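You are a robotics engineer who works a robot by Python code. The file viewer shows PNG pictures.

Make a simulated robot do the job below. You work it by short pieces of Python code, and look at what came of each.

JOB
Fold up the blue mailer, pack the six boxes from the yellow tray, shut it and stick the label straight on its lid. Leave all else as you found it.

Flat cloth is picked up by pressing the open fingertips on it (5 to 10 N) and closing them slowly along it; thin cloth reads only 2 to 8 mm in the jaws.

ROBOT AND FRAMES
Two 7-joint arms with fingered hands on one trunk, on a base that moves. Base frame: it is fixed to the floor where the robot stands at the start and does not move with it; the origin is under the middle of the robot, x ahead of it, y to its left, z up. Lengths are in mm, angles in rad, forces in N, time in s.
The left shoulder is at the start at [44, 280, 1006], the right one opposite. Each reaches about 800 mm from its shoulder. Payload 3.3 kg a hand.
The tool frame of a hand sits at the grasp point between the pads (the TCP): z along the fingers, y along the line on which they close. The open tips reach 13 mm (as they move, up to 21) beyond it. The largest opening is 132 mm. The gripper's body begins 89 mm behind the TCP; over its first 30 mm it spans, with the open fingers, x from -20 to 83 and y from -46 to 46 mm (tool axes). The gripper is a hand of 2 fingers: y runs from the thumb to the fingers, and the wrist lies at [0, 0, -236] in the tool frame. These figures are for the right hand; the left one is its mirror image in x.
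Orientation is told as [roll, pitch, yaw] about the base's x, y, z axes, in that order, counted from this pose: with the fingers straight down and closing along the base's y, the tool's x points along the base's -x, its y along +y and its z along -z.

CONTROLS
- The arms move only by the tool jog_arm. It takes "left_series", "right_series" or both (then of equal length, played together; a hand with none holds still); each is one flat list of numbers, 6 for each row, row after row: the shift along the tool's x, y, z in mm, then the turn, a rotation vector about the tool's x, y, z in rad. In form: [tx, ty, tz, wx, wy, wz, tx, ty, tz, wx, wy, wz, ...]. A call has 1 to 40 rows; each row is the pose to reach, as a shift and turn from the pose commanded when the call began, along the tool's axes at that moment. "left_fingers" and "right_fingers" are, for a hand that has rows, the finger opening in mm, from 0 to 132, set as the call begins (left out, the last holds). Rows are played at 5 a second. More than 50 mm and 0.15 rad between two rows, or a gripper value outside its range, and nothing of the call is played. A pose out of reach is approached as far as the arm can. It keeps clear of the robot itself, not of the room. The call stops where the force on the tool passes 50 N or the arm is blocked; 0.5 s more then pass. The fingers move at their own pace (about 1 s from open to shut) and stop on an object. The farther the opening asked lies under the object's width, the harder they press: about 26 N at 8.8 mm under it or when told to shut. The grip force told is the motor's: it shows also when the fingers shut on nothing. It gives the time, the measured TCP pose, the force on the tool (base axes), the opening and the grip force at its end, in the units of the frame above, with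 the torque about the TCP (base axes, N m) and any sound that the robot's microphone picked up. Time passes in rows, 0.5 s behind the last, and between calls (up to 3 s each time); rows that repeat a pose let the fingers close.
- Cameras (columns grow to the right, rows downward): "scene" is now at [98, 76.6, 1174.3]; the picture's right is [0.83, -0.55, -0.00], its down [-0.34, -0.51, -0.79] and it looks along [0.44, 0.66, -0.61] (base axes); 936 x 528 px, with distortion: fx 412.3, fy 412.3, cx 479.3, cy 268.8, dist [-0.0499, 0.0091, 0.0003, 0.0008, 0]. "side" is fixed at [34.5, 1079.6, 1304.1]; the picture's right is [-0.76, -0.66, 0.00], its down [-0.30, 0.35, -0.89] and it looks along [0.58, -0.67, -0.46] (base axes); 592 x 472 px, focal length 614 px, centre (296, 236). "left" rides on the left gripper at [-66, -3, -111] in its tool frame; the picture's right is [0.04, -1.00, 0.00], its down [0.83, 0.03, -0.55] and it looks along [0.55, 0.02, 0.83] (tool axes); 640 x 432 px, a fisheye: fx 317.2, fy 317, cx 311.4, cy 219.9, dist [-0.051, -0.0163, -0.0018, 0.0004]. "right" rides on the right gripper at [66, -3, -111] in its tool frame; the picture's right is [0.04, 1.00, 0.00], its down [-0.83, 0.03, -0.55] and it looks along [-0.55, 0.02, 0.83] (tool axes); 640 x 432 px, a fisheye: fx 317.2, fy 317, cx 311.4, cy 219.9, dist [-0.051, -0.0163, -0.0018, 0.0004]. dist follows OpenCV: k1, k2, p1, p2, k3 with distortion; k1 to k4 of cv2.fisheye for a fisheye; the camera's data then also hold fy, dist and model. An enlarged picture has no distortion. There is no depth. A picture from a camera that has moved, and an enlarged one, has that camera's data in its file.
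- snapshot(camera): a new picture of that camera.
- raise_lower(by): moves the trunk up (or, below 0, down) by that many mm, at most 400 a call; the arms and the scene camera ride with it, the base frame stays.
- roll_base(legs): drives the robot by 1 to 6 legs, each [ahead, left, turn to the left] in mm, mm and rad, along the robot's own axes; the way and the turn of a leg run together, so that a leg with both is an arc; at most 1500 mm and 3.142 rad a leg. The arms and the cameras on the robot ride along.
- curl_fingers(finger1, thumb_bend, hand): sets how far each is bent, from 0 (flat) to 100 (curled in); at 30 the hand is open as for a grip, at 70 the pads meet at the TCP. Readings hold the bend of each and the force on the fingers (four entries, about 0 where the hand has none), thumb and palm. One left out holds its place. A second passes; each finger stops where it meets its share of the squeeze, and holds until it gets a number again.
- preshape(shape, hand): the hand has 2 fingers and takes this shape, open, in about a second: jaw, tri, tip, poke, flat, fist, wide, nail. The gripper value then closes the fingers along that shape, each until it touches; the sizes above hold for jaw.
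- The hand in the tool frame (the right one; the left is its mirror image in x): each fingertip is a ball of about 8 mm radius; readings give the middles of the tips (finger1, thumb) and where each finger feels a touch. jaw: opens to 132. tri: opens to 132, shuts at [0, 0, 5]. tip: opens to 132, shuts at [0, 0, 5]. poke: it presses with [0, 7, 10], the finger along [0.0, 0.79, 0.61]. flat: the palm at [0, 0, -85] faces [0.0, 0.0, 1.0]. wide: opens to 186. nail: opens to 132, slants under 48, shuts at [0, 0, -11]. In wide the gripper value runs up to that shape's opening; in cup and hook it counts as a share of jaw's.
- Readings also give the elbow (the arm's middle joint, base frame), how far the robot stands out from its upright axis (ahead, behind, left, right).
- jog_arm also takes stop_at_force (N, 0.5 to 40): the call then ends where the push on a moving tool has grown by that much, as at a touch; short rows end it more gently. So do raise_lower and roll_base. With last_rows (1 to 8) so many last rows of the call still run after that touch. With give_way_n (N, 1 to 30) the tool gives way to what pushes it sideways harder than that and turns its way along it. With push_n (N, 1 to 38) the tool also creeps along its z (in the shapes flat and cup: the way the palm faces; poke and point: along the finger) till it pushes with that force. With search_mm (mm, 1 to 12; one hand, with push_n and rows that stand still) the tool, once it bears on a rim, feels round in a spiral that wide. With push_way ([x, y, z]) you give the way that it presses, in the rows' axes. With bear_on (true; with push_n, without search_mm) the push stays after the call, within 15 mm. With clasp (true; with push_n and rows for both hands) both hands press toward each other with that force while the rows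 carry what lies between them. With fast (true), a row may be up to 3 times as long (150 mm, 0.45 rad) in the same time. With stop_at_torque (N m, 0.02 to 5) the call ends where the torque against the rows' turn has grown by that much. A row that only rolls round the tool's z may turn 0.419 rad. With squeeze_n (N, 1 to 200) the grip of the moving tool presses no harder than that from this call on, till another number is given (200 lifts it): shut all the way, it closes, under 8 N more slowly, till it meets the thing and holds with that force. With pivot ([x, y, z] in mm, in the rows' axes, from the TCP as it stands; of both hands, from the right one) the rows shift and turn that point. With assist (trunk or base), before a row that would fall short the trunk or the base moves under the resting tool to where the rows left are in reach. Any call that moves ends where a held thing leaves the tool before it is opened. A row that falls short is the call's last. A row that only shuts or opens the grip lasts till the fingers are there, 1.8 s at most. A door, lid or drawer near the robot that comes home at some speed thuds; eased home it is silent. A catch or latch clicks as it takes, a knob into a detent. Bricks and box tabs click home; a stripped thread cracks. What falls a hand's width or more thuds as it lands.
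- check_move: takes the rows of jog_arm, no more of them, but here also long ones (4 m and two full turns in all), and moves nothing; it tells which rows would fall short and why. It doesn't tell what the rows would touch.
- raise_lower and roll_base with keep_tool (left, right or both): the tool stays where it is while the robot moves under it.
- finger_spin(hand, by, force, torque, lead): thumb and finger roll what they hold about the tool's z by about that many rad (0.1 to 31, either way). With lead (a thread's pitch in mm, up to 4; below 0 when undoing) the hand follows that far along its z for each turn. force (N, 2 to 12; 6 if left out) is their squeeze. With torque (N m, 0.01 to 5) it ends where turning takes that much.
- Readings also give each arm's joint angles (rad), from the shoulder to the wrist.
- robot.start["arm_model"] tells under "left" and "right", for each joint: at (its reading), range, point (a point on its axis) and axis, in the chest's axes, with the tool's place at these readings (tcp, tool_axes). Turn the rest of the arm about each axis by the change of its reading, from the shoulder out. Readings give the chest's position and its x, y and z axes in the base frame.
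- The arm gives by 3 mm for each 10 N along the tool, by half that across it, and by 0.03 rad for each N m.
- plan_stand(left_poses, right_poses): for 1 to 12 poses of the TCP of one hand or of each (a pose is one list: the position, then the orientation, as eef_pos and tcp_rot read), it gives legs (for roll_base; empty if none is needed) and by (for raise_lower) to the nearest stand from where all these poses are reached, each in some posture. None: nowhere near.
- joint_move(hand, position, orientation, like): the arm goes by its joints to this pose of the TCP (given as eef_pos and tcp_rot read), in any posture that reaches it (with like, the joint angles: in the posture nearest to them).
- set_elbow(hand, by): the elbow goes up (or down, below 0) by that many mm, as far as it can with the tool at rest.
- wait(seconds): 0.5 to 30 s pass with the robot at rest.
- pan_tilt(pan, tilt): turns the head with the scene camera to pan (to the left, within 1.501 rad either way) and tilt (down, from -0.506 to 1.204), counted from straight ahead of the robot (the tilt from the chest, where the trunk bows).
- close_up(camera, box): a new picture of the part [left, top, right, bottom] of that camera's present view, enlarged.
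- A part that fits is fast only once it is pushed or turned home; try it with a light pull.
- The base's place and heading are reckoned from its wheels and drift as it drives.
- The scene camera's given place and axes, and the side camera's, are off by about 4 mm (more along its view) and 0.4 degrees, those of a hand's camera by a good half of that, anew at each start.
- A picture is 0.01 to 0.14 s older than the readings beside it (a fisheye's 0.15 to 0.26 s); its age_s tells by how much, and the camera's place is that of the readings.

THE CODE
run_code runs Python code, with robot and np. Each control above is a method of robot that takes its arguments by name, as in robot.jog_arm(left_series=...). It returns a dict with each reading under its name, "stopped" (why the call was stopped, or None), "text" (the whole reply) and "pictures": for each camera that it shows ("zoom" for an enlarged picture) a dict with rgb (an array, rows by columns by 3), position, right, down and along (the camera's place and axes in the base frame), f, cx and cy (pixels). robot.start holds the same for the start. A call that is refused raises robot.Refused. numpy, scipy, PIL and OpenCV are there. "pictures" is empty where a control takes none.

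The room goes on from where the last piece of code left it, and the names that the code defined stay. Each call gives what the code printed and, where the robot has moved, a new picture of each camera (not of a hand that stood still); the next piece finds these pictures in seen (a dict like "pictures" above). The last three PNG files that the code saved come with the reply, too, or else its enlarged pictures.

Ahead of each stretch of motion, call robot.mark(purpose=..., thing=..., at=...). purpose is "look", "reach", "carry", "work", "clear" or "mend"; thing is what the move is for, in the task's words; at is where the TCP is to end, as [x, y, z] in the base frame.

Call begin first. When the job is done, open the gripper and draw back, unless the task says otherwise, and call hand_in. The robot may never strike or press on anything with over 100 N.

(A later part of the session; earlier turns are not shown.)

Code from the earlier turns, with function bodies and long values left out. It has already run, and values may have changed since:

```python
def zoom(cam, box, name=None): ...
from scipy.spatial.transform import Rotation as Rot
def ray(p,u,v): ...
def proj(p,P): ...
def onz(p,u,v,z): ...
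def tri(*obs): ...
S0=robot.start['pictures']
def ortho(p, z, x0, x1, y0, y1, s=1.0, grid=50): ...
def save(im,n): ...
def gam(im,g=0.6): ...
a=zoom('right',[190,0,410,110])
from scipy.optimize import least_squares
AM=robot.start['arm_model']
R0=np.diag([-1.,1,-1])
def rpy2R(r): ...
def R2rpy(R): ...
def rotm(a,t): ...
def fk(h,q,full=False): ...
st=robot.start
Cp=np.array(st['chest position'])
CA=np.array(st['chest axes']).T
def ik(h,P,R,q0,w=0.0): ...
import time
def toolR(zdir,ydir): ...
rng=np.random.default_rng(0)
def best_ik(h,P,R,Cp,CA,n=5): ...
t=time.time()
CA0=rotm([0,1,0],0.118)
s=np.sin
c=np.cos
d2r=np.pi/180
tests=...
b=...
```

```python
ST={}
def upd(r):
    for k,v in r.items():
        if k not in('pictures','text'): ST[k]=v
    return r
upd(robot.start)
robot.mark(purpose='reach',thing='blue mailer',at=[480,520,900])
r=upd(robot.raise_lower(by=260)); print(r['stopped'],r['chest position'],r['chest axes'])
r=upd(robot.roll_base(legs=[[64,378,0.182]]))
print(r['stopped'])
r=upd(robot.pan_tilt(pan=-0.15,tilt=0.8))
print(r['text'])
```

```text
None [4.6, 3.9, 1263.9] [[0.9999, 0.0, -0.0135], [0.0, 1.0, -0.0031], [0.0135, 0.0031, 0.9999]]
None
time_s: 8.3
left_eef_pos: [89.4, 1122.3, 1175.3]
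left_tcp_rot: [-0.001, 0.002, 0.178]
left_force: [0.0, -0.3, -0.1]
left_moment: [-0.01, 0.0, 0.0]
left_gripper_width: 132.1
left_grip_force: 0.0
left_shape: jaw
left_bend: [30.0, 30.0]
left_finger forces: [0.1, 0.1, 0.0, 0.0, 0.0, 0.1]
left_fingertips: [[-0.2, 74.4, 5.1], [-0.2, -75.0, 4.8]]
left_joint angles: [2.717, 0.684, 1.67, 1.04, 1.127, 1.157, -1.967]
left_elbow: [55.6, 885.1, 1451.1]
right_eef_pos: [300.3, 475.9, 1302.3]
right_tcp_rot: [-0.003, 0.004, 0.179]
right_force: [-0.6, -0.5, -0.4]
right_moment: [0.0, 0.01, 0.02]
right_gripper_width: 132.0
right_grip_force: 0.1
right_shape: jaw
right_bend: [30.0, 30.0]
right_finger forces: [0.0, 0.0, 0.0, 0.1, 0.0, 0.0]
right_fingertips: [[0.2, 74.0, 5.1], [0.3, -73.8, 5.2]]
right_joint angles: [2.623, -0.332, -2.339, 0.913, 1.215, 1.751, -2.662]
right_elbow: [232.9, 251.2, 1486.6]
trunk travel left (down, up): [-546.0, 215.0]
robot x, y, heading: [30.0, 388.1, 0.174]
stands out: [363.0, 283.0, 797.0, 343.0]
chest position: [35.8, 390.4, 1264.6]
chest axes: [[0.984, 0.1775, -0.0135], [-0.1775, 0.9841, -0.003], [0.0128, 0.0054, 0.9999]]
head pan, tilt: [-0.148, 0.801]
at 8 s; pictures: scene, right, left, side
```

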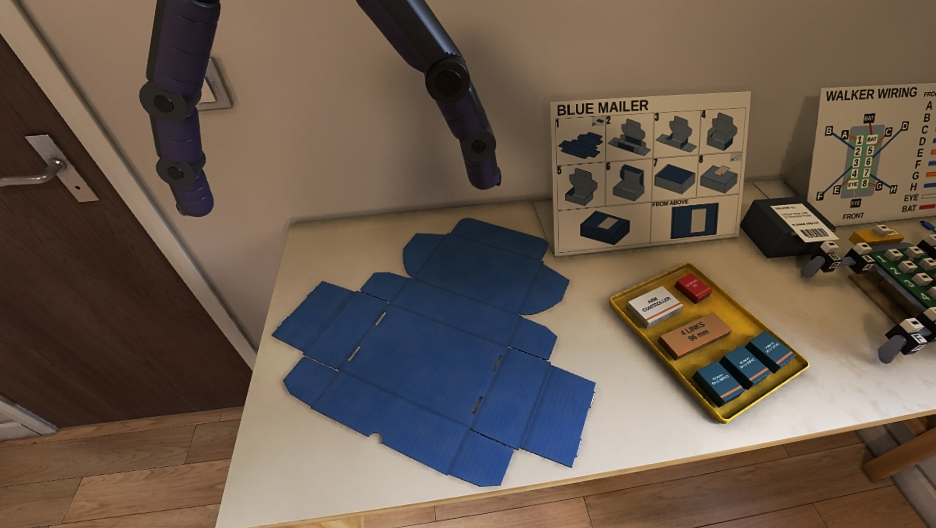

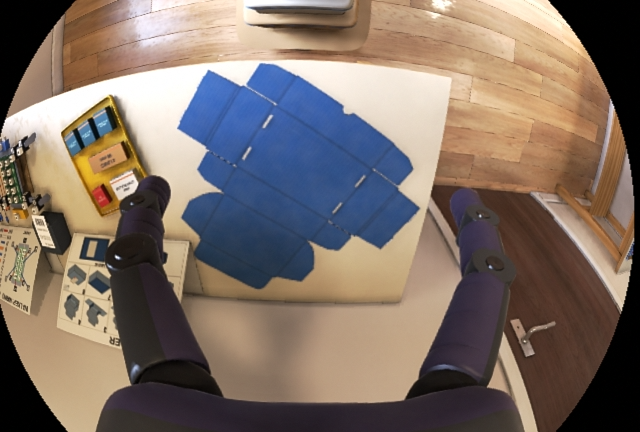

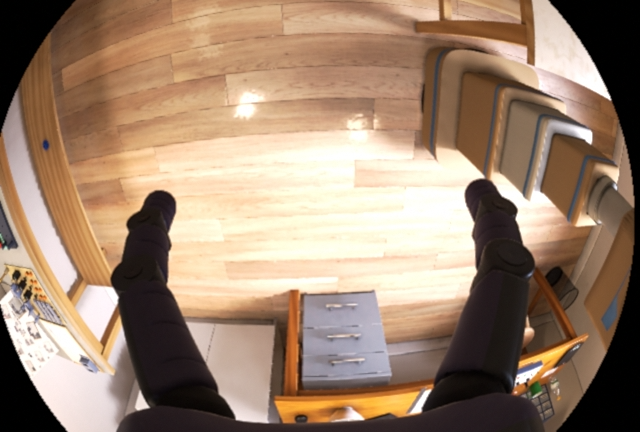

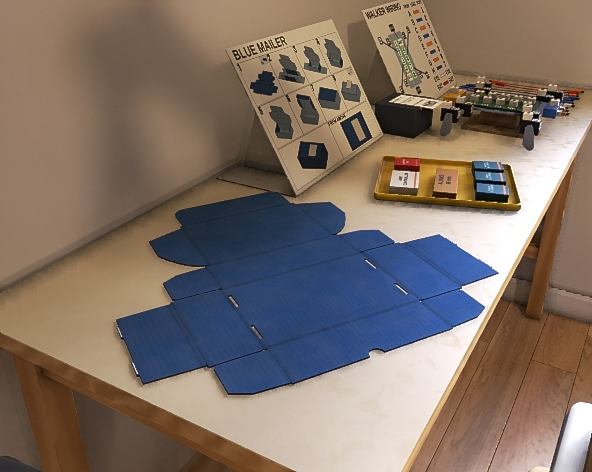

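```python
WO=np.array([30.,388,0]);WH=0.178;WR=rotm([0,0,1],WH)
def toW(P): return (np.array(P,float)-WO)@WR
def toB(P): return np.array(P,float)@WR.T+WO
def camW(p):
    q=dict(p);q['position']=toW(p['position'])
    for k in('right','down','along'): q[k]=np.array(p[k])@WR
    return q
def zw(cam,box): return camW(zoom(cam,box))
def snap(cam): return camW(robot.snapshot(camera=cam)['pictures'][cam])
S1={k:camW(v) for k,v in seen.items()}
a=zw('scene',[545,85,755,175]);b=zw('scene',[545,160,755,260])
save(gam(np.vstack([a['rgb'],b['rgb']]),0.7),'a.png')
Zd=zw('scene',[730,175,890,285]);save(gam(Zd['rgb'],0.7),'b.png')
Zt=zw('scene',[590,255,830,430]);save(gam(Zt['rgb'],0.7),'c.png')
```

```text
at 8 s; pictures: a.png, b.png, c.png
```

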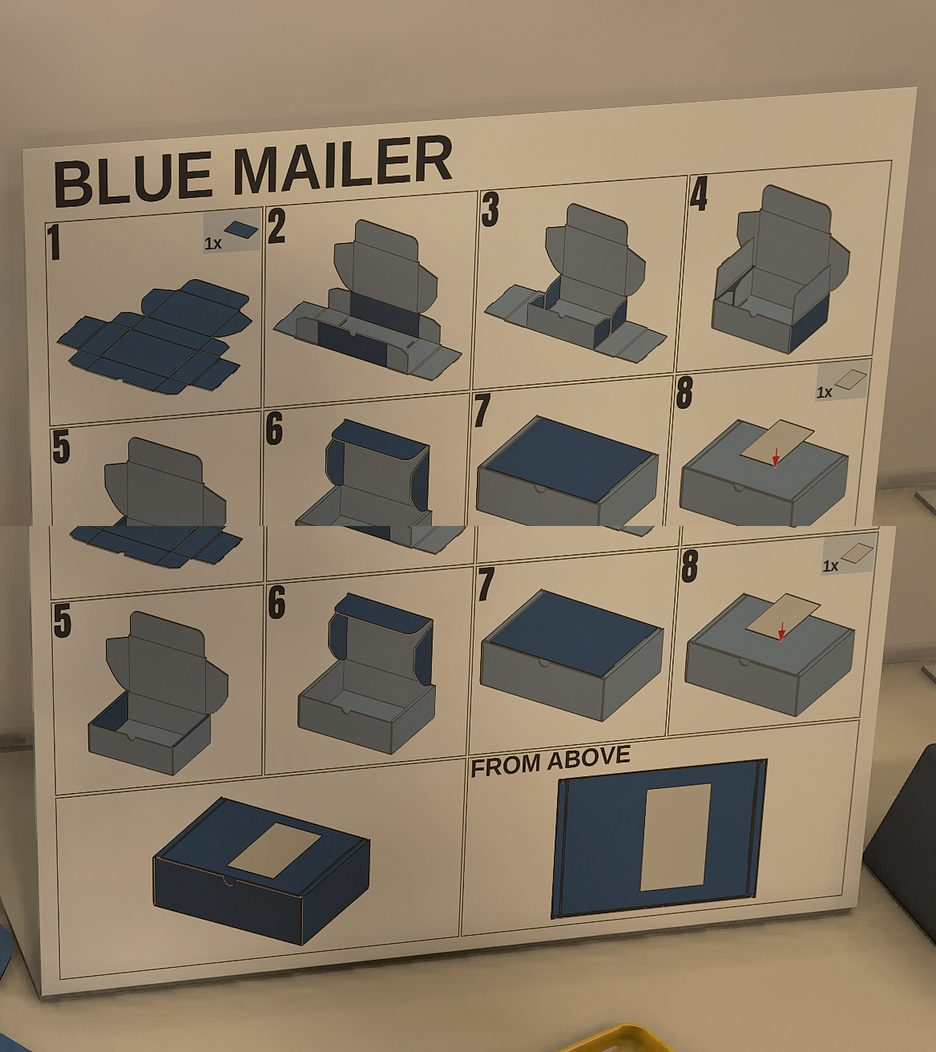

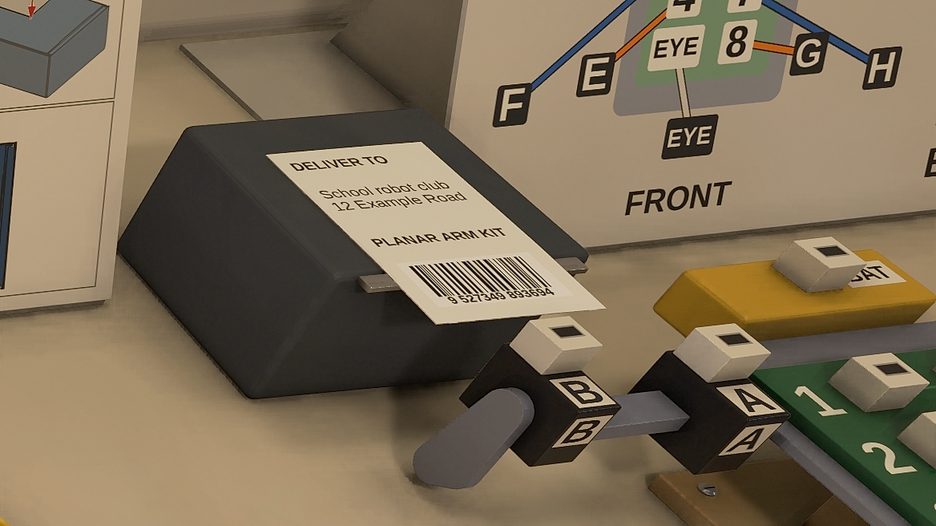

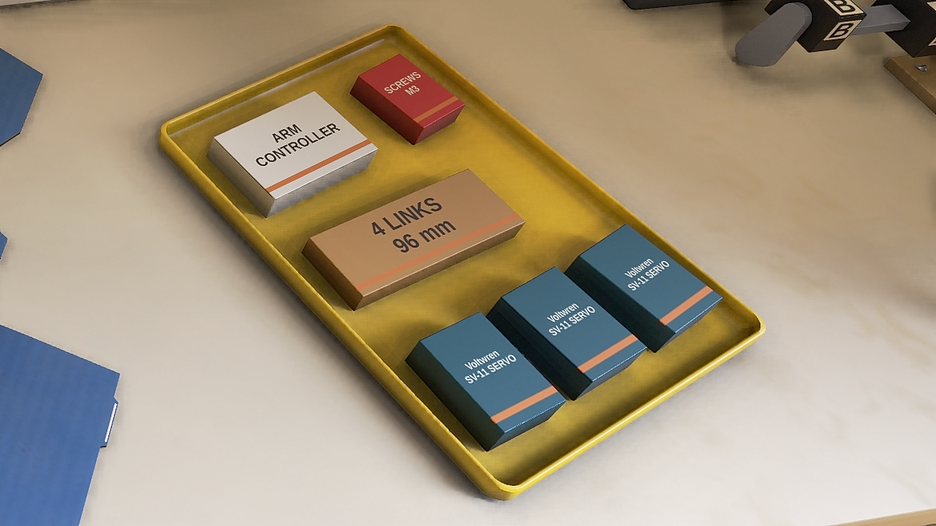

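```python
Zb=zw('scene',[260,205,620,500])
Zr=zw('right',[165,50,435,300])
Zs=zw('side',[100,150,510,420])
save(gam(ortho(Zb,821,230,850,-290,380,1.6)),'a.png')
save(gam(ortho(Zr,821,230,850,-290,380,1.6),0.8),'b.png')
save(gam(ortho(Zs,821,230,850,-290,380,1.6)),'c.png')
```

```text
at 8 s; pictures: a.png, b.png, c.png
```

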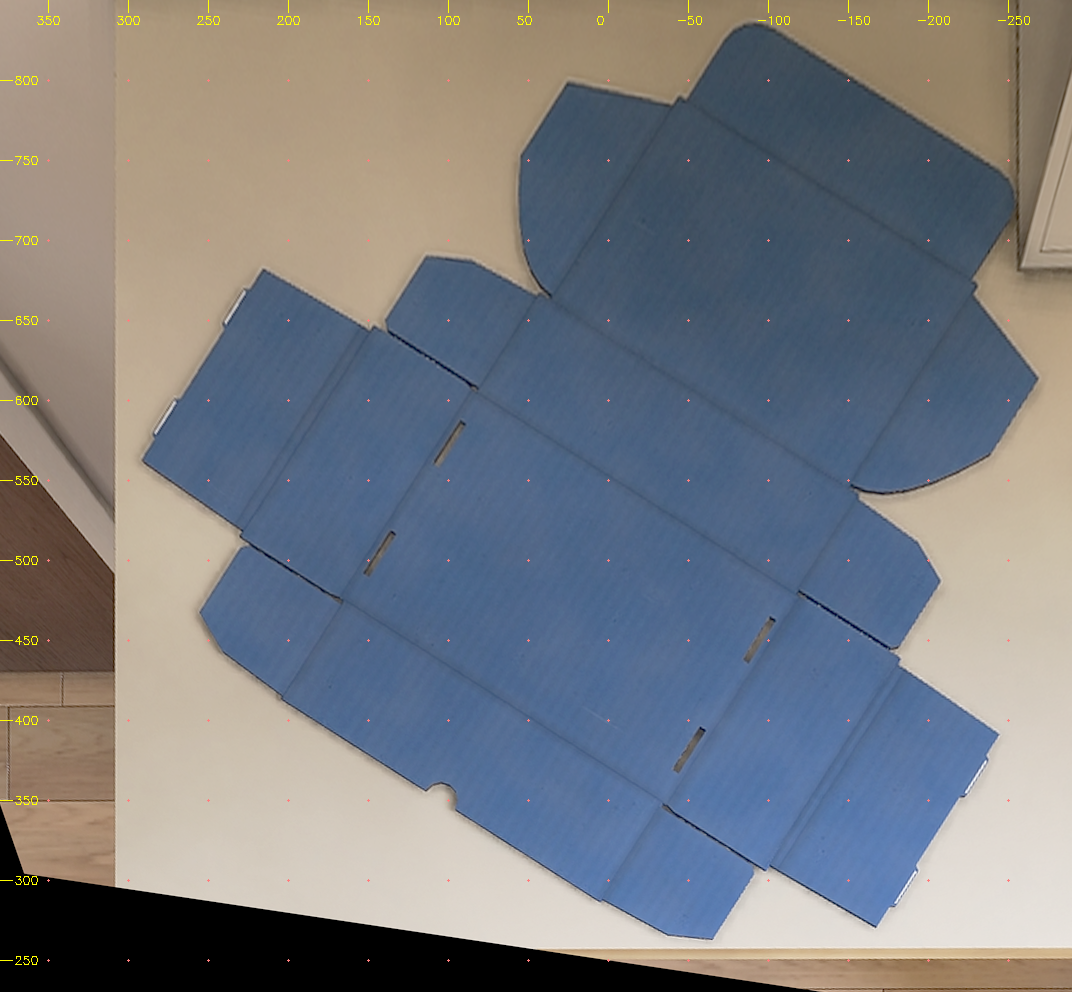

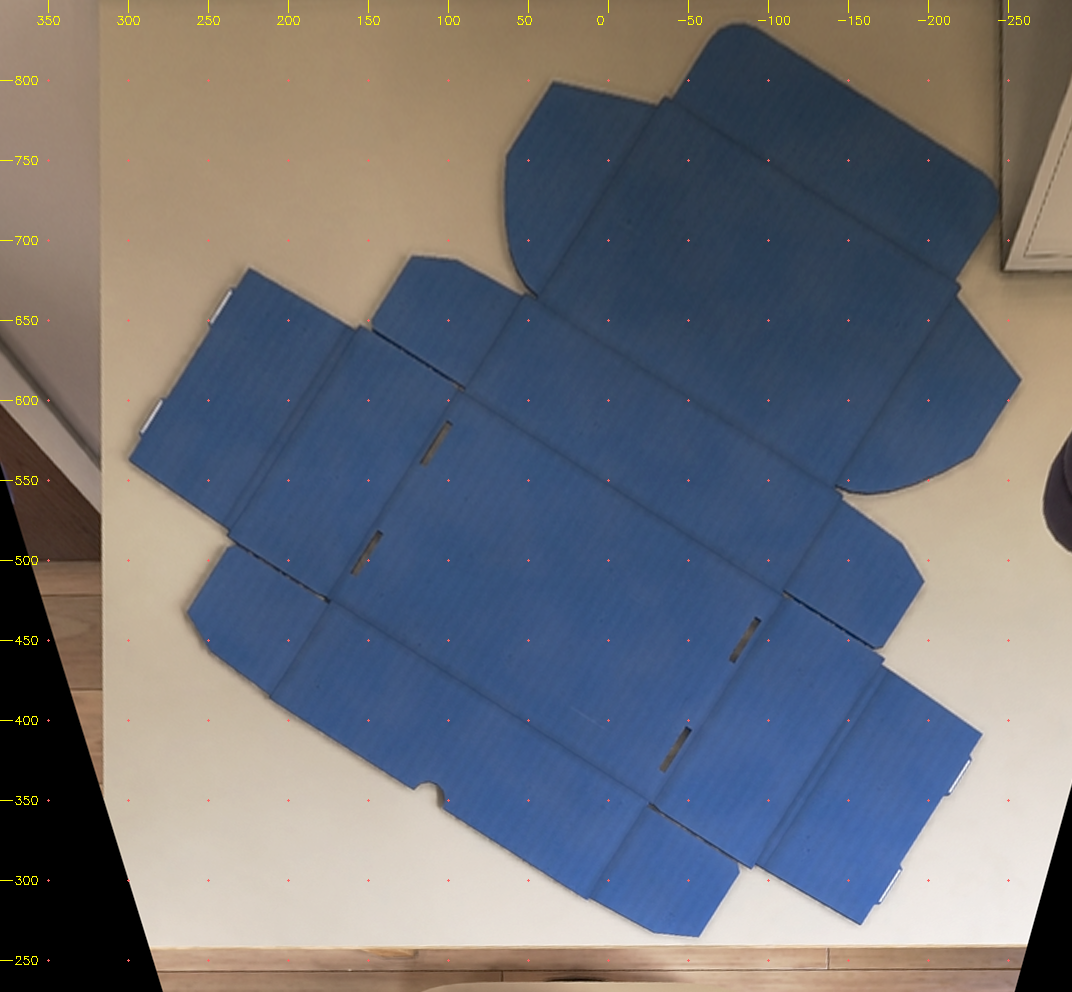

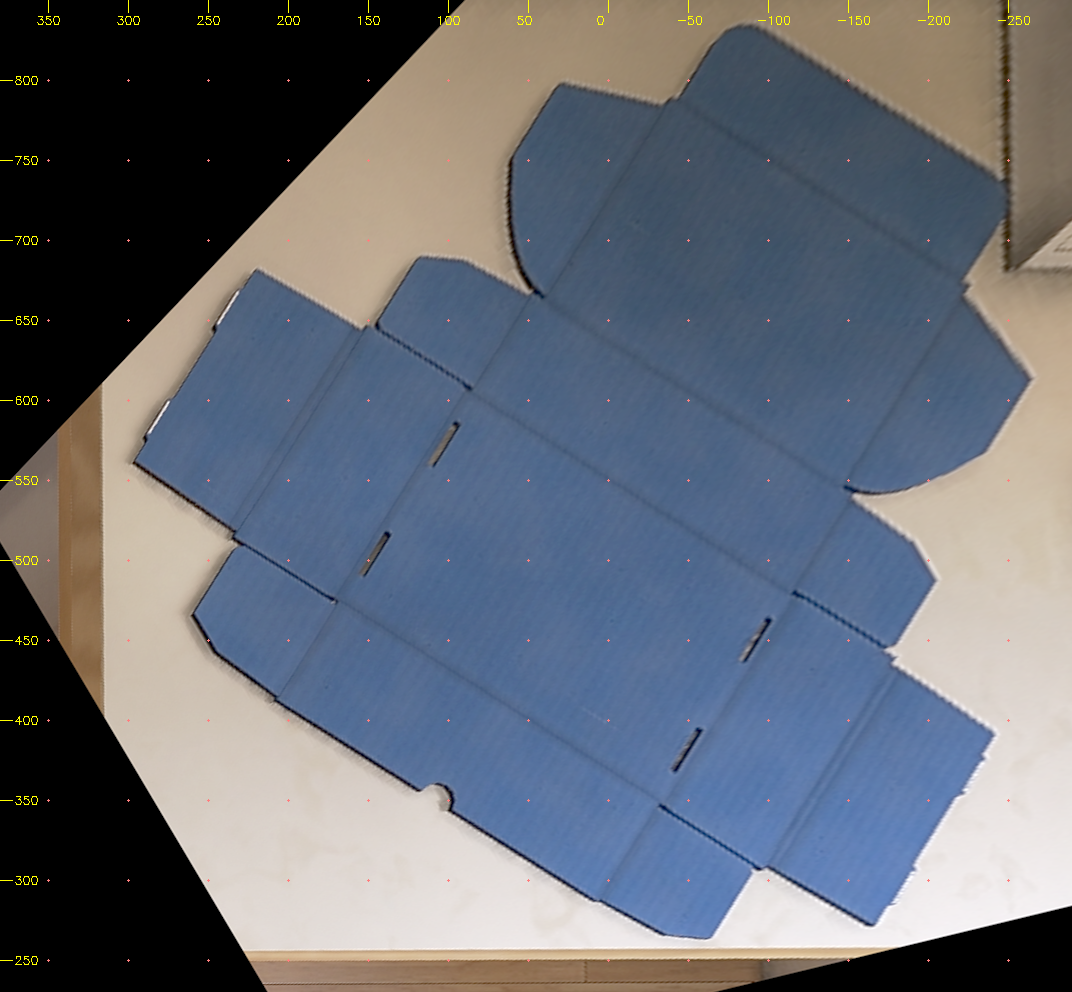

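```python
def camF(p,O,yaw):
    Rz=rotm([0,0,1],yaw);q=dict(p);q['position']=(p['position']-np.array(O,float))@Rz
    for k in('right','down','along'): q[k]=np.array(p[k])@Rz
    return q
q=camF(Zr,[477.5,33,0],-32.4*d2r)
im=gam(ortho(q,821,-170,390,-290,290,2.0,grid=20),0.7)
save(im,'a.png')
```

```text
at 8 s; pictures: a.png
```

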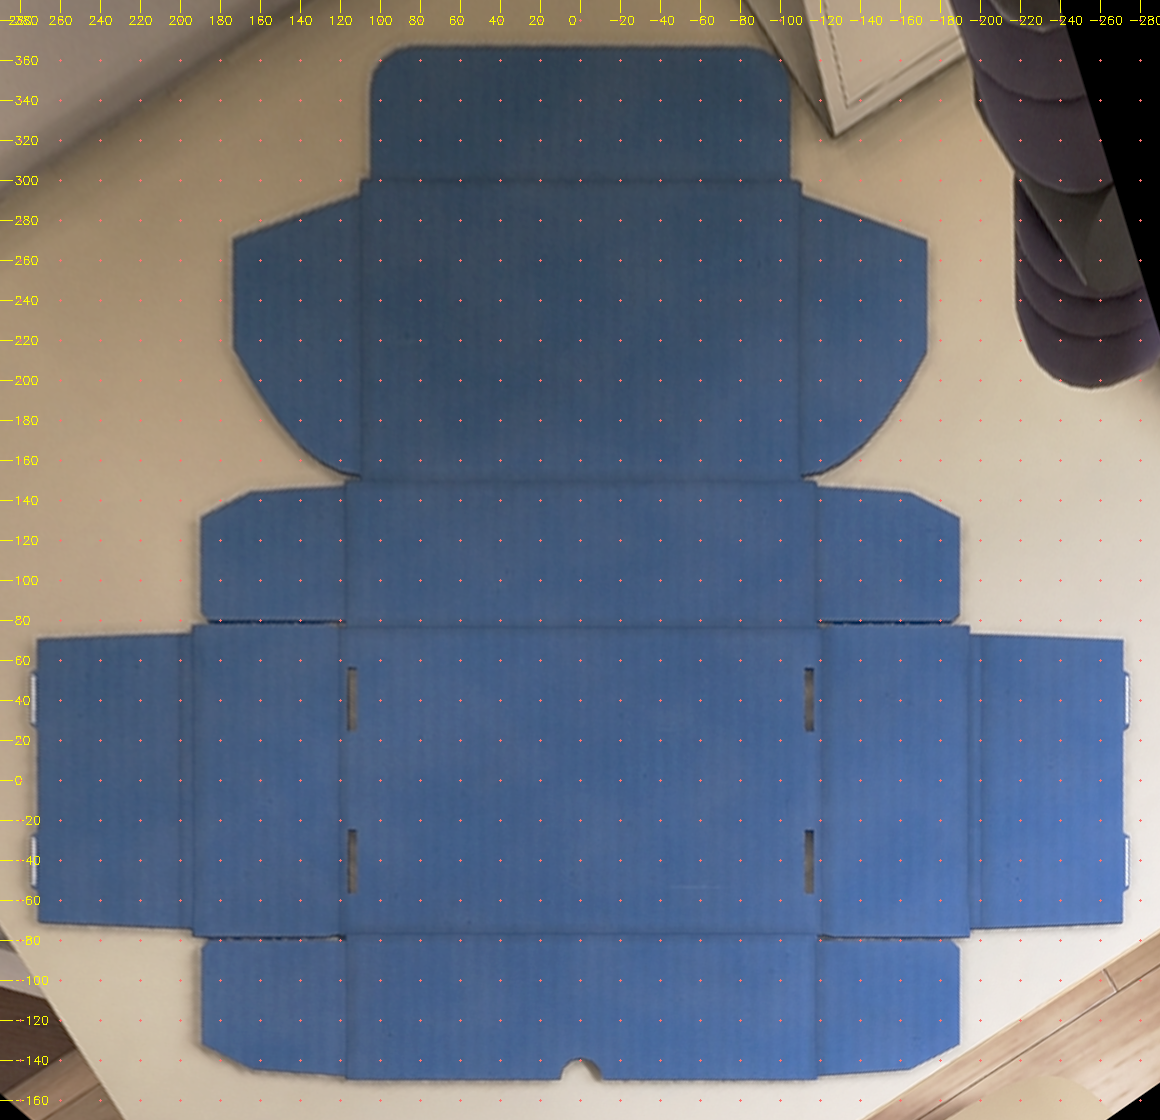

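```python
AMn={h:{k:np.array(v) for k,v in AM[h].items()} for h in AM}
def fkJ(h,q):
    m=AMn[h];R=np.eye(3);t=np.zeros(3);pts=[];ax=[]
    for i in range(7):
        p=m['point'][i];Ri=rotm(m['axis'][i],q[i]-m['at'][i])
        pts.append(R@p+t);ax.append(R@m['axis'][i])
        t=R@(p-Ri@p)+t;R=R@Ri
    P=R@m['tcp']+t;Rt=R@m['tool_axes'].T
    pts=np.array(pts);ax=np.array(ax)
    return P,Rt,np.vstack([np.cross(ax,P-pts).T,200*ax.T]),pts
def ik2(h,P,R,q0,it=60,ns=0.15):
    lo,hi=AMn[h]['range'].T;q=np.clip(np.array(q0,float),lo,hi)
    for k in range(it):
        p,r,J,pts=fkJ(h,q)
        e=np.r_[P-p,200*Rot.from_matrix(R@r.T).as_rotvec()]
        n=np.linalg.norm(e)
        if n>60:e=e*60/n
        g=(np.exp(-(q-lo)/0.25)-np.exp(-(hi-q)/0.25))*ns*(k<it-6)
        Jp=J.T@np.linalg.inv(J@J.T+100*np.eye(6))
        q=np.clip(q+Jp@e+(np.eye(7)-Jp@J)@g,lo,hi)
    p,r,J,pts=fkJ(h,q)
    return q,np.linalg.norm(np.r_[P-p,200*Rot.from_matrix(R@r.T).as_rotvec()]),np.minimum(q-lo,hi-q).min(),pts
def chestW(dH=0):
    return toW(ST['chest position'])+[0,0,dH],WR.T@np.array(ST['chest axes']).T
def bik(h,P,R,dH=0,n=4,q0=None,dxy=(0,0)):
    Cp,CA=chestW(dH);Cp=Cp+[dxy[0],dxy[1],0];best=None;sg=1
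    seeds=[[0.9,0.3,-1.2 if h=='right' else 1.2,1.2,0,-0.5,0],[1.6,0.5,-1.8 if h=='right' else 1.8,1.2,-0.8 if h=='right' else 0.8,0.3,0],[0.6,0,-0.5 if h=='right' else 0.5,1.2,0,-1.4,0],[1.2,0.5,-1.5 if h=='right' else 1.5,1.2,0.8 if h=='right' else -0.8,0,0]]
    if q0 is not None: seeds=[q0]
    for s0 in seeds[:n]:
        q,e,m,pts=ik2(h,CA.T@(np.array(P,float)-Cp),CA.T@R,s0)
        sc=m-e*0.1*(e>1)
        if best is None or sc>best[0]: best=(sc,q,e,m,pts@CA.T+Cp)
    return best
def dirv(tilt,az): # tool z: tilt from straight down (deg), toward azimuth az (deg)
    return np.array([s(tilt*d2r)*c(az*d2r),s(tilt*d2r)*s(az*d2r),-c(tilt*d2r)])
def azv(az): return np.array([c(az*d2r),s(az*d2r),0])
T=818
tests=[('L hold','left',[25,60,8],toolR(dirv(25,-90),[1,0,0])),
('R front0','right',[-160,-80,-5],toolR(dirv(25,50),azv(20))),
('R front1','right',[-50,-80,55],toolR(dirv(25,50),azv(20))),
('L back0','left',[130,195,8],toolR(dirv(35,-70),azv(-70))),
('L back0b','left',[200,175,8],toolR(dirv(35,-60),azv(-60))),
('L back1','left',[190,100,30],toolR(dirv(60,-70),azv(-70))),
('L back2','left',[40,100,100],toolR(dirv(60,-85),azv(-85))),
('R hold2','right',[-35,-70,8],toolR(dirv(38,65),azv(65))),
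('L side0','left',[0,285,8],toolR(dirv(20,-90),azv(-90))),
('L side1','left',[0,120,145],toolR(dirv(20,-90),azv(-90))),
('L side2','left',[0,50,90],toolR(dirv(10,-90),azv(-90))),
('L side3','left',[0,115,25],toolR(dirv(0,-90),azv(-90)))]
for Xc in [390,425]:
  for dH in [-100,-50,0]:
    print(Xc,dH)
    for n_,h,P,R in tests:
        b=bik(h,np.array(P)+[Xc,10,T],R,dH,3)
        print('   %-9s'%n_,np.round(b[1],2).tolist(),'err',round(b[2],1),'m',round(b[3],2),'elbow',b[4][3].round())
```

```text
390 -100
   L hold    [0.48, -0.32, -0.15, 1.61, 0.45, -2.01, -0.12] err 16.5 m 0.0 elbow [173. 183. 933.]
   R front0  [-0.12, 0.13, -0.79, 2.47, 0.11, -1.85, 0.39] err 0.0 m 0.05 elbow [   5. -300.  874.]
   R front1  [1.68, 0.37, -1.75, 2.21, -1.14, -0.36, 3.0] err 9.6 m 0.0 elbow [ 304. -360. 1189.]
   L back0   [1.24, 0.61, -1.21, 1.1, -1.16, 0.12, 0.75] err 0.0 m 0.31 elbow [ 265.  423. 1088.]
   L back0b  [1.04, 0.1, 0.29, 0.53, -1.13, -1.14, -0.18] err 0.0 m 0.34 elbow [ 284.  316. 1039.]
   L back1   [0.99, 0.0, 0.82, 0.39, -1.09, -1.14, -0.68] err 0.0 m 0.36 elbow [ 275.  300. 1018.]
   L back2   [1.04, 0.79, -1.03, 1.62, -0.96, 0.37, 0.85] err 0.0 m 0.5 elbow [ 221.  468. 1064.]
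   R hold2   [1.1, 0.64, -1.39, 2.09, -0.94, -0.49, 1.56] err 0.0 m 0.42 elbow [ 249. -432. 1054.]
   L side0   [1.57, 0.94, -1.77, 1.68, -1.13, 0.23, 0.76] err 0.0 m 0.34 elbow [ 216.  498. 1158.]
   L side1   [-1.02, 2.57, 1.09, 1.85, -0.87, 0.47, 1.46] err 24.1 m 0.0 elbow [ 250.  416. 1287.]
   L side2   [0.69, -0.28, -0.42, 1.75, 0.29, -2.01, -1.26] err 125.6 m 0.0 elbow [217. 188. 966.]
   L side3   [0.55, -0.15, -0.43, 1.75, 0.14, -2.01, -1.24] err 90.8 m 0.0 elbow [191. 223. 932.]
390 -50
   L hold    [0.43, -0.33, -0.12, 1.5, 0.54, -1.91, -0.27] err 0.0 m 0.07 elbow [160. 180. 976.]
   R front0  [-0.18, 0.21, -0.82, 2.34, 0.23, -1.62, 0.31] err 0.0 m 0.17 elbow [ -12. -322.  927.]
   R front1  [0.14, -0.07, -0.59, 2.16, 0.4, -1.91, -0.06] err 0.0 m 0.1 elbow [  84. -246.  931.]
   L back0   [1.52, -0.06, 2.32, 0.85, 1.25, -0.1, 2.59] err 0.0 m 0.21 elbow [ 313.  281. 1179.]
   L back0b  [0.95, 0.04, 0.4, 0.52, -0.82, -1.15, -0.55] err 0.0 m 0.45 elbow [ 273.  303. 1066.]
   L back1   [0.95, -0.09, 1.06, 0.42, -0.64, -1.27, -1.25] err 0.0 m 0.31 elbow [ 266.  276. 1053.]
   L back2   [0.93, 0.73, -1.0, 1.51, -0.97, 0.35, 0.69] err 0.0 m 0.5 elbow [ 217.  456. 1086.]
   R hold2   [0.82, 0.61, -1.22, 1.97, -0.91, -0.55, 1.27] err 0.0 m 0.55 elbow [ 215. -426. 1047.]
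   L side0   [1.35, 0.91, -1.62, 1.57, -1.12, 0.14, 0.65] err 0.0 m 0.34 elbow [ 218.  491. 1167.]
   L side1   [1.87, 0.54, -1.85, 1.82, -1.03, 0.29, 1.35] err 0.0 m 0.43 elbow [ 278.  405. 1281.]
   L side2   [0.55, -0.27, -0.42, 1.7, 0.25, -2.01, -1.27] err 68.4 m 0.0 elbow [188. 190. 991.]
   L side3   [0.45, -0.14, -0.41, 1.66, 0.1, -2.01, -1.23] err 33.7 m 0.0 elbow [167. 226. 966.]
390 0
   L hold    [0.38, -0.4, 0.07, 1.39, 0.23, -1.74, -0.15] err 0.0 m 0.0 elbow [ 147.  167. 1024.]
   R front0  [0.88, 0.4, -1.68, 2.15, -1.11, -1.05, 2.66] err 0.0 m 0.34 elbow [ 234. -370. 1082.]
   R front1  [1.29, 0.4, -1.72, 2.01, -1.05, -0.62, 2.69] err 0.0 m 0.31 elbow [ 290. -370. 1181.]
   L back0   [0.74, -0.05, 0.72, 0.79, -0.93, -1.43, -0.84] err 0.0 m 0.36 elbow [ 233.  284. 1062.]
   L back0b  [0.94, -0.04, 0.58, 0.42, -0.3, -1.13, -1.15] err 0.0 m 0.36 elbow [ 270.  284. 1109.]
   L back1   [0.98, -0.12, 1.26, 0.35, 0.0, -1.24, -1.95] err 8.6 m 0.28 elbow [ 269.  270. 1107.]
   L back2   [0.84, 0.66, -0.97, 1.35, -0.99, 0.34, 0.52] err 0.0 m 0.48 elbow [ 214.  438. 1111.]
   R hold2   [0.93, 0.61, -1.57, 1.84, -0.55, -0.47, 1.18] err 0.0 m 0.67 elbow [ 227. -426. 1111.]
   L side0   [1.12, 0.85, -1.45, 1.42, -1.13, 0.05, 0.5] err 0.0 m 0.33 elbow [ 215.  479. 1174.]
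   L side1   [1.7, 0.54, -1.82, 1.78, -1.03, 0.17, 1.28] err 0.0 m 0.43 elbow [ 286.  404. 1290.]
   L side2   [0.46, -0.26, -0.42, 1.62, 0.25, -2.01, -1.31] err 16.8 m 0.0 elbow [ 166.  194. 1025.]
   L side3   [0.37, -0.16, -0.35, 1.55, -0.05, -1.95, -1.15] err 0.0 m 0.06 elbow [ 149.  223. 1007.]
425 -100
   L hold    [0.6, -0.35, -0.05, 1.42, 0.41, -1.98, -0.15] err 0.0 m 0.02 elbow [198. 177. 954.]
   R front0  [0.01, 0.13, -0.81, 2.38, 0.36, -1.87, 0.21] err 0.0 m 0.14 elbow [  43. -298.  874.]
   R front1  [1.68, 0.39, -1.75, 2.06, -1.09, -0.3, 2.89] err 0.0 m 0.11 elbow [ 303. -366. 1187.]
   L back0   [0.94, -0.13, 0.86, 0.89, -0.88, -1.72, -0.84] err 0.0 m 0.27 elbow [ 268.  262. 1007.]
   L back0b  [1.11, -0.03, 0.54, 0.45, -0.38, -1.3, -0.96] err 0.0 m 0.38 elbow [ 293.  286. 1054.]
   L back1   [1.11, -0.11, 1.11, 0.37, -0.23, -1.33, -1.54] err 0.0 m 0.3 elbow [ 289.  273. 1044.]
   L back2   [1.15, 0.7, -1.12, 1.41, -0.98, 0.45, 0.78] err 0.0 m 0.49 elbow [ 244.  448. 1077.]
   R hold2   [1.29, 0.61, -1.6, 1.96, -0.78, -0.36, 1.54] err 0.0 m 0.55 elbow [ 266. -427. 1090.]
   L side0   [1.6, 0.83, -1.82, 1.47, -1.12, 0.31, 0.68] err 0.0 m 0.34 elbow [ 239.  475. 1162.]
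   L side1   [2.01, 0.46, -1.93, 1.63, -1.03, 0.5, 1.29] err 0.0 m 0.43 elbow [ 275.  384. 1269.]
   L side2   [0.76, -0.31, -0.34, 1.56, 0.25, -2.01, -1.3] err 88.6 m 0.0 elbow [228. 180. 982.]
   L side3   [0.63, -0.18, -0.36, 1.56, 0.11, -2.01, -1.26] err 60.8 m 0.0 elbow [209. 216. 948.]
425 -50
   L hold    [0.55, -0.38, 0.04, 1.32, 0.34, -1.83, -0.18] err 0.0 m 0.02 elbow [186. 172. 997.]
   R front0  [-0.14, 0.09, -0.73, 2.26, 0.35, -1.65, 0.08] err 0.0 m 0.26 elbow [   0. -289.  923.]
   R front1  [1.49, 0.39, -1.73, 1.99, -1.07, -0.43, 2.75] err 0.0 m 0.25 elbow [ 302. -367. 1186.]
   L back0   [0.97, 0.13, 0.44, 0.45, -1.08, -1.2, -0.54] err 0.0 m 0.39 elbow [ 273.  328. 1071.]
   L back0b  [1.11, -0.05, 0.66, 0.3, 0.0, -1.16, -1.38] err 5.6 m 0.27 elbow [ 293.  281. 1104.]
   L back1   [1.12, -0.01, 1.21, 0.11, 0.0, -1.16, -1.84] err 15.4 m 0.08 elbow [ 288.  302. 1094.]
   L back2   [1.04, 0.65, -1.08, 1.28, -0.99, 0.43, 0.62] err 0.0 m 0.47 elbow [ 242.  434. 1100.]
   R hold2   [1.12, 0.6, -1.57, 1.85, -0.69, -0.39, 1.35] err 0.0 m 0.67 elbow [ 253. -422. 1100.]
   L side0   [1.39, 0.8, -1.66, 1.36, -1.13, 0.21, 0.57] err 0.0 m 0.33 elbow [ 241.  468. 1169.]
   L side1   [1.86, 0.47, -1.88, 1.63, -1.04, 0.37, 1.24] err 0.0 m 0.43 elbow [ 287.  387. 1281.]
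   L side2   [0.64, -0.3, -0.34, 1.51, 0.24, -2.01, -1.32] err 41.2 m 0.0 elbow [ 207.  183. 1008.]
   L side3   [0.54, -0.18, -0.33, 1.48, 0.04, -2.01, -1.23] err 10.7 m 0.0 elbow [190. 217. 983.]
425 0
   L hold    [0.55, -0.37, 0.32, 1.15, -0.49, -1.66, 0.4] err 0.0 m 0.03 elbow [ 186.  181. 1043.]
   R front0  [0.93, 0.43, -1.65, 2.07, -1.02, -0.94, 2.53] err 0.0 m 0.44 elbow [ 242. -378. 1095.]
   R front1  [1.29, 0.41, -1.68, 1.88, -1.02, -0.54, 2.56] err 0.0 m 0.45 elbow [ 290. -371. 1182.]
   L back0   [0.89, 0.03, 0.61, 0.48, -0.6, -1.27, -1.07] err 0.0 m 0.43 elbow [ 261.  304. 1097.]
   L back0b  [1.09, -0.01, 0.7, 0.2, 0.0, -0.98, -1.44] err 30.8 m 0.16 elbow [ 290.  294. 1147.]
   L back1   [1.72, 0.72, -2.53, 1.42, 0.62, 0.66, -3.0] err 403.0 m 0.0 elbow [ 253.  459. 1274.]
   L back2   [0.96, 0.56, -1.05, 1.09, -1.02, 0.44, 0.43] err 0.0 m 0.44 elbow [ 243.  412. 1126.]
   R hold2   [0.98, 0.57, -1.56, 1.7, -0.58, -0.37, 1.17] err 0.0 m 0.81 elbow [ 239. -414. 1117.]
   L side0   [1.16, 0.73, -1.43, 1.17, -1.18, 0.1, 0.38] err 0.0 m 0.29 elbow [ 239.  452. 1172.]
   L side1   [1.7, 0.47, -1.83, 1.58, -1.04, 0.25, 1.17] err 0.0 m 0.42 elbow [ 294.  387. 1290.]
   L side2   [0.55, -0.3, -0.31, 1.45, 0.18, -1.99, -1.31] err 0.0 m 0.02 elbow [ 188.  184. 1043.]
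   L side3   [0.48, -0.2, -0.23, 1.37, -0.23, -1.88, -1.06] err 0.0 m 0.12 elbow [ 177.  214. 1025.]
at 8 s; pictures: none, as the robot has not moved
```

```python
from scipy.interpolate import PchipInterpolator
from scipy.spatial.transform import Slerp
SEEDS=[[1.2,0.55,-1.6,1.6,-0.8,0,1.2],[1.0,0.5,-1.5,1.6,-0.7,-0.4,2.4],[1.2,0.6,-1.5,1.4,-1.0,0.2,0.0],[1.2,0.5,-1.6,1.5,-0.8,0,-1.5],[0.8,0,-0.5,1.0,-0.5,-1.3,0]]
def bik(h,P,R,dH=0,q0=None,dxy=(0,0),n=4):
    Cp,CA=chestW(dH);Cp=Cp+[dxy[0],dxy[1],0];best=None
    for s0 in ([q0] if q0 is not None else SEEDS[:n]):
        q,e,m,pts=ik2(h,CA.T@(np.array(P,float)-Cp),CA.T@R,s0)
        sc=m-e*0.1*(e>1)
        if best is None or sc>best[0]: best=(sc,q,e,m,pts@CA.T+Cp)
    return best
def meas(h): return toW(ST[h+'_eef_pos']),WR.T@rpy2R(ST[h+'_tcp_rot'])
def force(h): return np.array(ST[h+'_force'])@WR
CMD={h:meas(h) for h in('left','right')}
def tips(h):
    P,R=meas(h);return [P+R@np.array(t) for t in ST[h+'_fingertips']]
def rep(r,hands=('left','right')):
    print('t',r.get('time_s'),'stopped:',r['stopped'])
    for h in hands:
        P,R=meas(h);print(' ',h[0],'P',P,'dcmd',P-CMD[h][0],'%.3f'%Rot.from_matrix(R@CMD[h][1].T).magnitude(),'F',force(h),'M',(np.array(ST[h+'_moment'])@WR).round(2).tolist(),'w',ST[h+'_gripper_width'],'g',ST[h+'_grip_force'],'ff',ST[h+'_finger forces'],'tips',np.round(tips(h),1).tolist(),'q',np.round(ST[h+'_joint angles'],2).tolist())
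    known=('time_s','left_','right_','trunk travel','robot x','stands out','chest ','head pan')
    for l in r['text'].split('\n'):
        if l and (not l.startswith(known) or 'touch' in l or 'sound' in l): print('  >',l)
def path(p0,wps,v=40,w=0.13,ease=True,n=None):
    # smooth path through waypoints; v mm and w rad per row at most
    Ps=np.array([p0[0]]+[np.array(x[0],float) for x in wps]);Rs=Rot.from_matrix([p0[1]]+[x[1] for x in wps])
    d=[max(np.linalg.norm(Ps[i+1]-Ps[i])/(wps[i][2] if len(wps[i])>2 else v),(Rs[i+1]*Rs[i].inv()).magnitude()/w,0.05) for i in range(len(wps))]
    t=np.r_[0,np.cumsum(d)];f=PchipInterpolator(t,Ps);sl=Slerp(t,Rs)
    N=n or max(1,int(np.ceil(t[-1]*(1.0)))+(2 if ease and t[-1]>2 else 0))
    while True:
        wt=np.ones(N)
        if ease and N>3: wt[0]=wt[-1]=0.45
        if ease and N>7: wt[1]=wt[-2]=0.8; wt[0]=wt[-1]=0.35
        tt=np.clip(np.cumsum(wt)/wt.sum()*t[-1],0,t[-1])
        out=[(f(x),sl(x).as_matrix()) for x in tt]
        al=[p0]+out
        ok=all(np.linalg.norm(al[i+1][0]-al[i][0])<49 and Rot.from_matrix(al[i+1][1]@al[i][1].T).magnitude()<0.146 for i in range(N))
        if ok or n: return out
        N+=1
def rows(h,poses):
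    P0,R0_=CMD[h];o=[]
    for P,R in poses: o+=list(R0_.T@(P-P0))+list(Rot.from_matrix(R0_.T@R).as_rotvec())
    return [round(float(x),4) for x in o]
def resync(h):
    P,R=meas(h);F=R.T@force(h)
    CMD[h]=(P-R@(F*np.array([.15,.15,.3]))*(np.linalg.norm(F)>1.5),R)
def plan(L=None,R=None,v=40,w=0.13,ease=True,hold=0):
    W={h:x for h,x in(('left',L),('right',R)) if x is not None}
    ps={h:path(CMD[h],W[h],v,w,ease) for h in W};N=max(len(p) for p in ps.values())
    return {h:(p if len(p)==N else path(CMD[h],W[h],v,w,ease,n=N)) for h,p in ps.items()}
def play(ps,lf=None,rf=None,hold=0,quiet=False,**kw):
    a={h+'_series':rows(h,p+[p[-1]]*hold) for h,p in ps.items()}
    if lf is not None:a['left_fingers']=lf
    if rf is not None:a['right_fingers']=rf
    r=upd(robot.jog_arm(**a,**kw))
    for h,p in ps.items():
        if r['stopped'] or 'push_n' in kw or 'give_way_n' in kw: resync(h)
        else: CMD[h]=p[-1]
    if not quiet: rep(r)
    return r
def go(L=None,R=None,v=40,w=0.13,ease=True,**kw): return play(plan(L,R,v,w,ease),**kw)
def chk(L=None,R=None,v=40,w=0.13):
    ps=plan(L,R,v,w);print({h:len(p) for h,p in ps.items()})
    print(robot.check_move(**{h+'_series':rows(h,p) for h,p in ps.items()})['text'])
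def jm(h,P,R,like=None):
    kw={} if like is None else {'like':[float(x) for x in like]}
    r=upd(robot.joint_move(hand=h,position=[float(x) for x in toB(P)],orientation=[float(x) for x in R2rpy(WR@R)],**kw))
    CMD[h]=(np.array(P,float),R)
    if r['stopped']: resync(h)
    rep(r,(h,));return r
def mark(p,t,P): robot.mark(purpose=p,thing=t,at=[round(float(x),1) for x in toB(P)])
def at(tip,R,off): return (np.array(tip,float)-R@np.array(off,float),R)
def bl(p,C,yaw): return np.array([C[0],C[1],T])+rotm([0,0,1],yaw*d2r)@np.array(p,float)
SH=[0,0,5]
RL=toolR(dirv(30,-75),azv(15)); RR=toolR(dirv(25,60),azv(-30))
C0=(478,28);Y0=-32.4;C1=(385,10)
for C,y in((C0,Y0),(C1,0)):
  for h,R_,p in(('left',RL,[25,40,11]),('right',RR,[-30,-160,11])):
    for dz in(0,90):
        b=bik(h,*at(bl(p,C,y)+[0,0,dz],R_,SH));print(h,dz,np.round(b[1],2).tolist(),round(b[2],1),round(b[3],2),b[4][3].round())
```

```text
left 0 [1.26, 0.05, -1.66, 0.6, -0.86, 0.26, 2.42] 0.0 0.45 [ 299.  264. 1169.]
left 90 [1.4, 0.18, -1.51, 0.92, -1.05, 0.13, 2.55] 0.0 0.42 [ 310.  304. 1213.]
right 0 [1.54, 0.36, -2.25, 1.86, -0.48, -0.36, -2.88] 0.0 0.12 [ 302. -365. 1236.]
right 90 [1.68, 0.46, -2.01, 2.05, -0.78, -0.29, -2.72] 0.0 0.28 [ 295. -389. 1281.]
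left 0 [0.95, 0.39, -1.24, 1.45, -1.04, -0.34, 2.55] 0.0 0.43 [ 254.  364. 1107.]
left 90 [1.2, 0.44, -1.3, 1.67, -1.17, -0.24, 2.88] 0.0 0.12 [ 281.  378. 1169.]
right 0 [0.76, 0.68, -1.09, 1.9, -1.16, -0.57, 2.9] 0.0 0.1 [ 198. -445. 1096.]
right 90 [1.68, 0.69, -2.02, 2.16, -0.78, -0.29, -2.86] 0.0 0.14 [ 264. -449. 1276.]
at 8 s; pictures: none, as the robot has not moved
```

```python
RL=toolR(dirv(30,-75),azv(0)); RR=toolR(dirv(25,60),azv(30))
pL=[25,40,11];pR=[-30,-160,14]
mark('reach','blue mailer',bl(pR,C0,Y0))
P,R=at(bl(pR,C0,Y0)+[0,0,120],RR,SH);b=bik('right',P,R);print(np.round(b[1],2).tolist(),b[2],b[3])
try: jm('right',P,R,b[1])
except robot.Refused as e: print('refused',e)
mark('reach','blue mailer',bl(pL,C0,Y0))
P,R=at(bl(pL,C0,Y0)+[0,20,130],RL,SH);b=bik('left',P,R);print(np.round(b[1],2).tolist(),b[2],b[3])
try: jm('left',P,R,b[1])
except robot.Refused as e: print('refused',e)
```

```text
[1.63, 0.51, -1.77, 2.08, -1.0, -0.26, 2.59] 7.35783224036903e-13 0.41050288533694834
t 14.1 stopped: None
  r P [366.2 -91.1 955.9] dcmd [ 0.3  1.8 -0.6] 0.003 F [ 0.   0.1 -0.1] M [-0.0, -0.01, 0.02] w 132.1 g 0.0 ff [0.0, 0.0, 0.0, 0.0, 0.1, 0.1] tips [[429.8, -59.8, 977.6], [304.6, -118.1, 925.1]] q [1.61, 0.52, -1.74, 2.1, -1.04, -0.26, 2.6]
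[1.54, 0.28, -1.64, 1.09, -1.01, 0.25, 2.47] 2.424832070228877e-11 0.46048835696428037
t 23.5 stopped: None
  l P [520.8  70.8 963.6] dcmd [0.9 0.  0.3] 0.004 F [-0.6  0.2 -0.3] M [0.0, -0.03, -0.01] w 132.1 g 0.1 ff [0.1, 0.0, 0.0, 0.0, 0.1, 0.0] tips [[595.2, 72.6, 967.8], [448.2, 64.2, 951.0]] q [1.49, 0.29, -1.54, 1.09, -1.08, 0.18, 2.42]
at 24 s; pictures: scene, right, left, side
```

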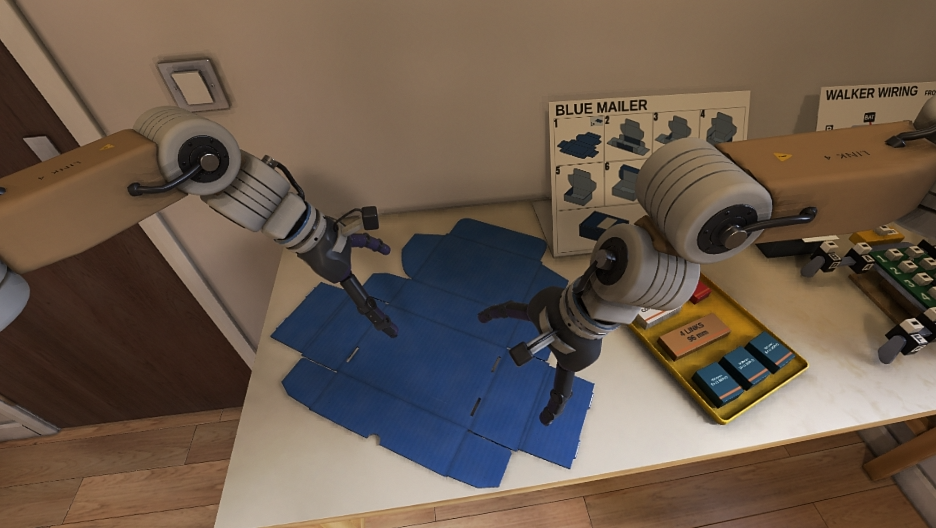

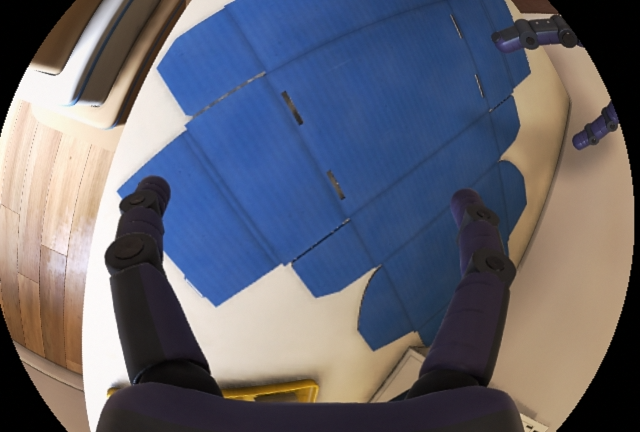

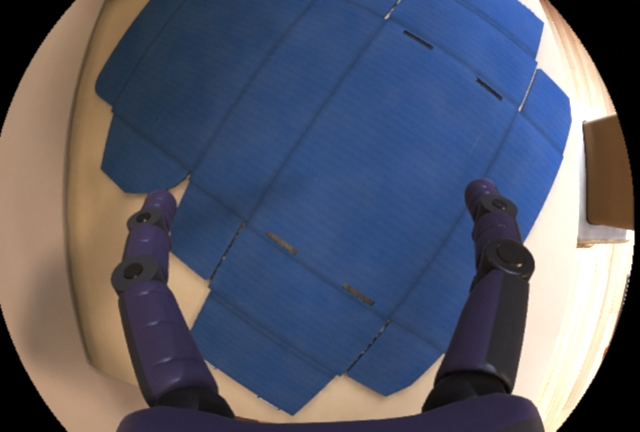

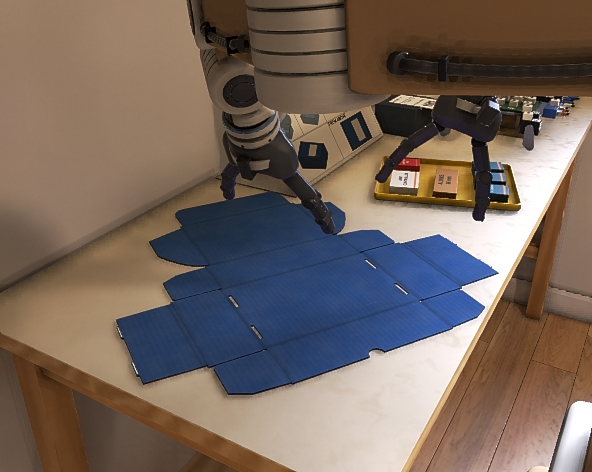

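```python
mark('reach','blue mailer',bl(pL,C0,Y0))
go(L=[at(bl(pL,C0,Y0)+[0,0,12],RL,SH)],R=[at(bl(pR,C0,Y0)+[0,0,12],RR,SH)],v=20,lf=0,rf=0,quiet=True)
r=go(L=[at(bl(pL,C0,Y0)+[0,0,-6],RL,SH)],R=[at(bl(pR,C0,Y0)+[0,0,-6],RR,SH)],v=2,ease=False,stop_at_force=5)
print(r['text'])
```

```text
t 26.7 stopped: stopped in row 2 (right hand): the force on the tool changed by as much as was asked; the commanded pose now lies on the row's line, as far along as the tool got
  l P [521.3  50.7 843.8] dcmd [0. 0. 0.] 0.000 F [-0.1 -0.7 -0.6] M [-0.01, 0.01, -0.01] w 73.2 g 0.1 ff [0.1, 0.1, 0.0, 0.1, 0.1, 0.1] tips [[555.9, 49.8, 843.2], [458.7, 44.9, 832.4]] q [1.3, 0.11, -1.69, 0.75, -0.84, 0.24, 2.28]
  r P [367.4 -94.7 857.5] dcmd [-0.1 -0.2  0.9] 0.000 F [ 0.2 -0.2  3.2] M [-0.12, 0.15, 0.08] w 73.9 g 0.1 ff [0.1, 0.0, 0.0, 0.0, 3.6, 0.0] tips [[398.7, -78.9, 863.3], [314.2, -118.1, 833.3]] q [1.36, 0.48, -1.81, 1.87, -0.88, -0.37, 2.33]
  > right_touch: [-, [-4.6, -70.1, 11.6]]
  > left joints allow a turn about the tool's z of: [5.934, -2.269]
  > right joints allow a turn about the tool's z of: [0.698, -5.585]
  > stopped in row 2 (right hand): the force on the tool changed by as much as was asked; the commanded pose now lies on the row's line, as far along as the tool got
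time_s: 26.7
left_eef_pos: [534.1, 530.2, 843.8]
left_tcp_rot: [0.131, -0.51, -1.399]
left_force: [0.0, -0.7, -0.6]
left_moment: [-0.01, 0.01, -0.01]
left_gripper_width: 73.2
left_grip_force: 0.1
left_shape: jaw
left_bend: [54.0, 39.0]
left_finger forces: [0.1, 0.1, 0.0, 0.1, 0.1, 0.1]
left_fingertips: [[-0.3, 34.2, 5.4], [0.2, -63.7, 4.7]]
left_joint angles: [1.295, 0.106, -1.693, 0.747, -0.84, 0.237, 2.276]
left_elbow: [273.1, 717.8, 1179.8]
right_eef_pos: [408.4, 359.9, 857.5]
right_tcp_rot: [0.327, 0.229, -0.878]
right_force: [0.2, -0.2, 3.2]
right_moment: [-0.15, 0.13, 0.08]
right_gripper_width: 73.9
right_grip_force: 0.1
right_shape: jaw
right_bend: [54.0, 39.0]
right_finger forces: [0.1, 0.0, 0.0, 0.0, 3.6, 0.0]
right_fingertips: [[-0.3, 35.1, 5.5], [0.1, -62.8, 5.0]]
right_touch: [-, [-4.6, -70.1, 11.6]]
right_joint angles: [1.358, 0.482, -1.81, 1.869, -0.885, -0.372, 2.33]
right_elbow: [380.7, 51.4, 1197.7]
left joints allow a turn about the tool's z of: [5.934, -2.269]
right joints allow a turn about the tool's z of: [0.698, -5.585]
trunk travel left (down, up): [-547.0, 214.0]
robot x, y, heading: [30.0, 388.1, 0.174]
stands out: [582.0, 283.0, 351.0, 453.0]
chest position: [38.0, 386.2, 1263.7]
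chest axes: [[0.984, 0.1775, -0.0153], [-0.1775, 0.9841, 0.0004], [0.0151, 0.0023, 0.9999]]
head pan, tilt: [-0.148, 0.801]
stopped in row 2 (right hand): the force on the tool changed by as much as was asked; the commanded pose now lies on the row's line, as far along as the tool got
at 27 s; pictures: scene, right, left, side
```

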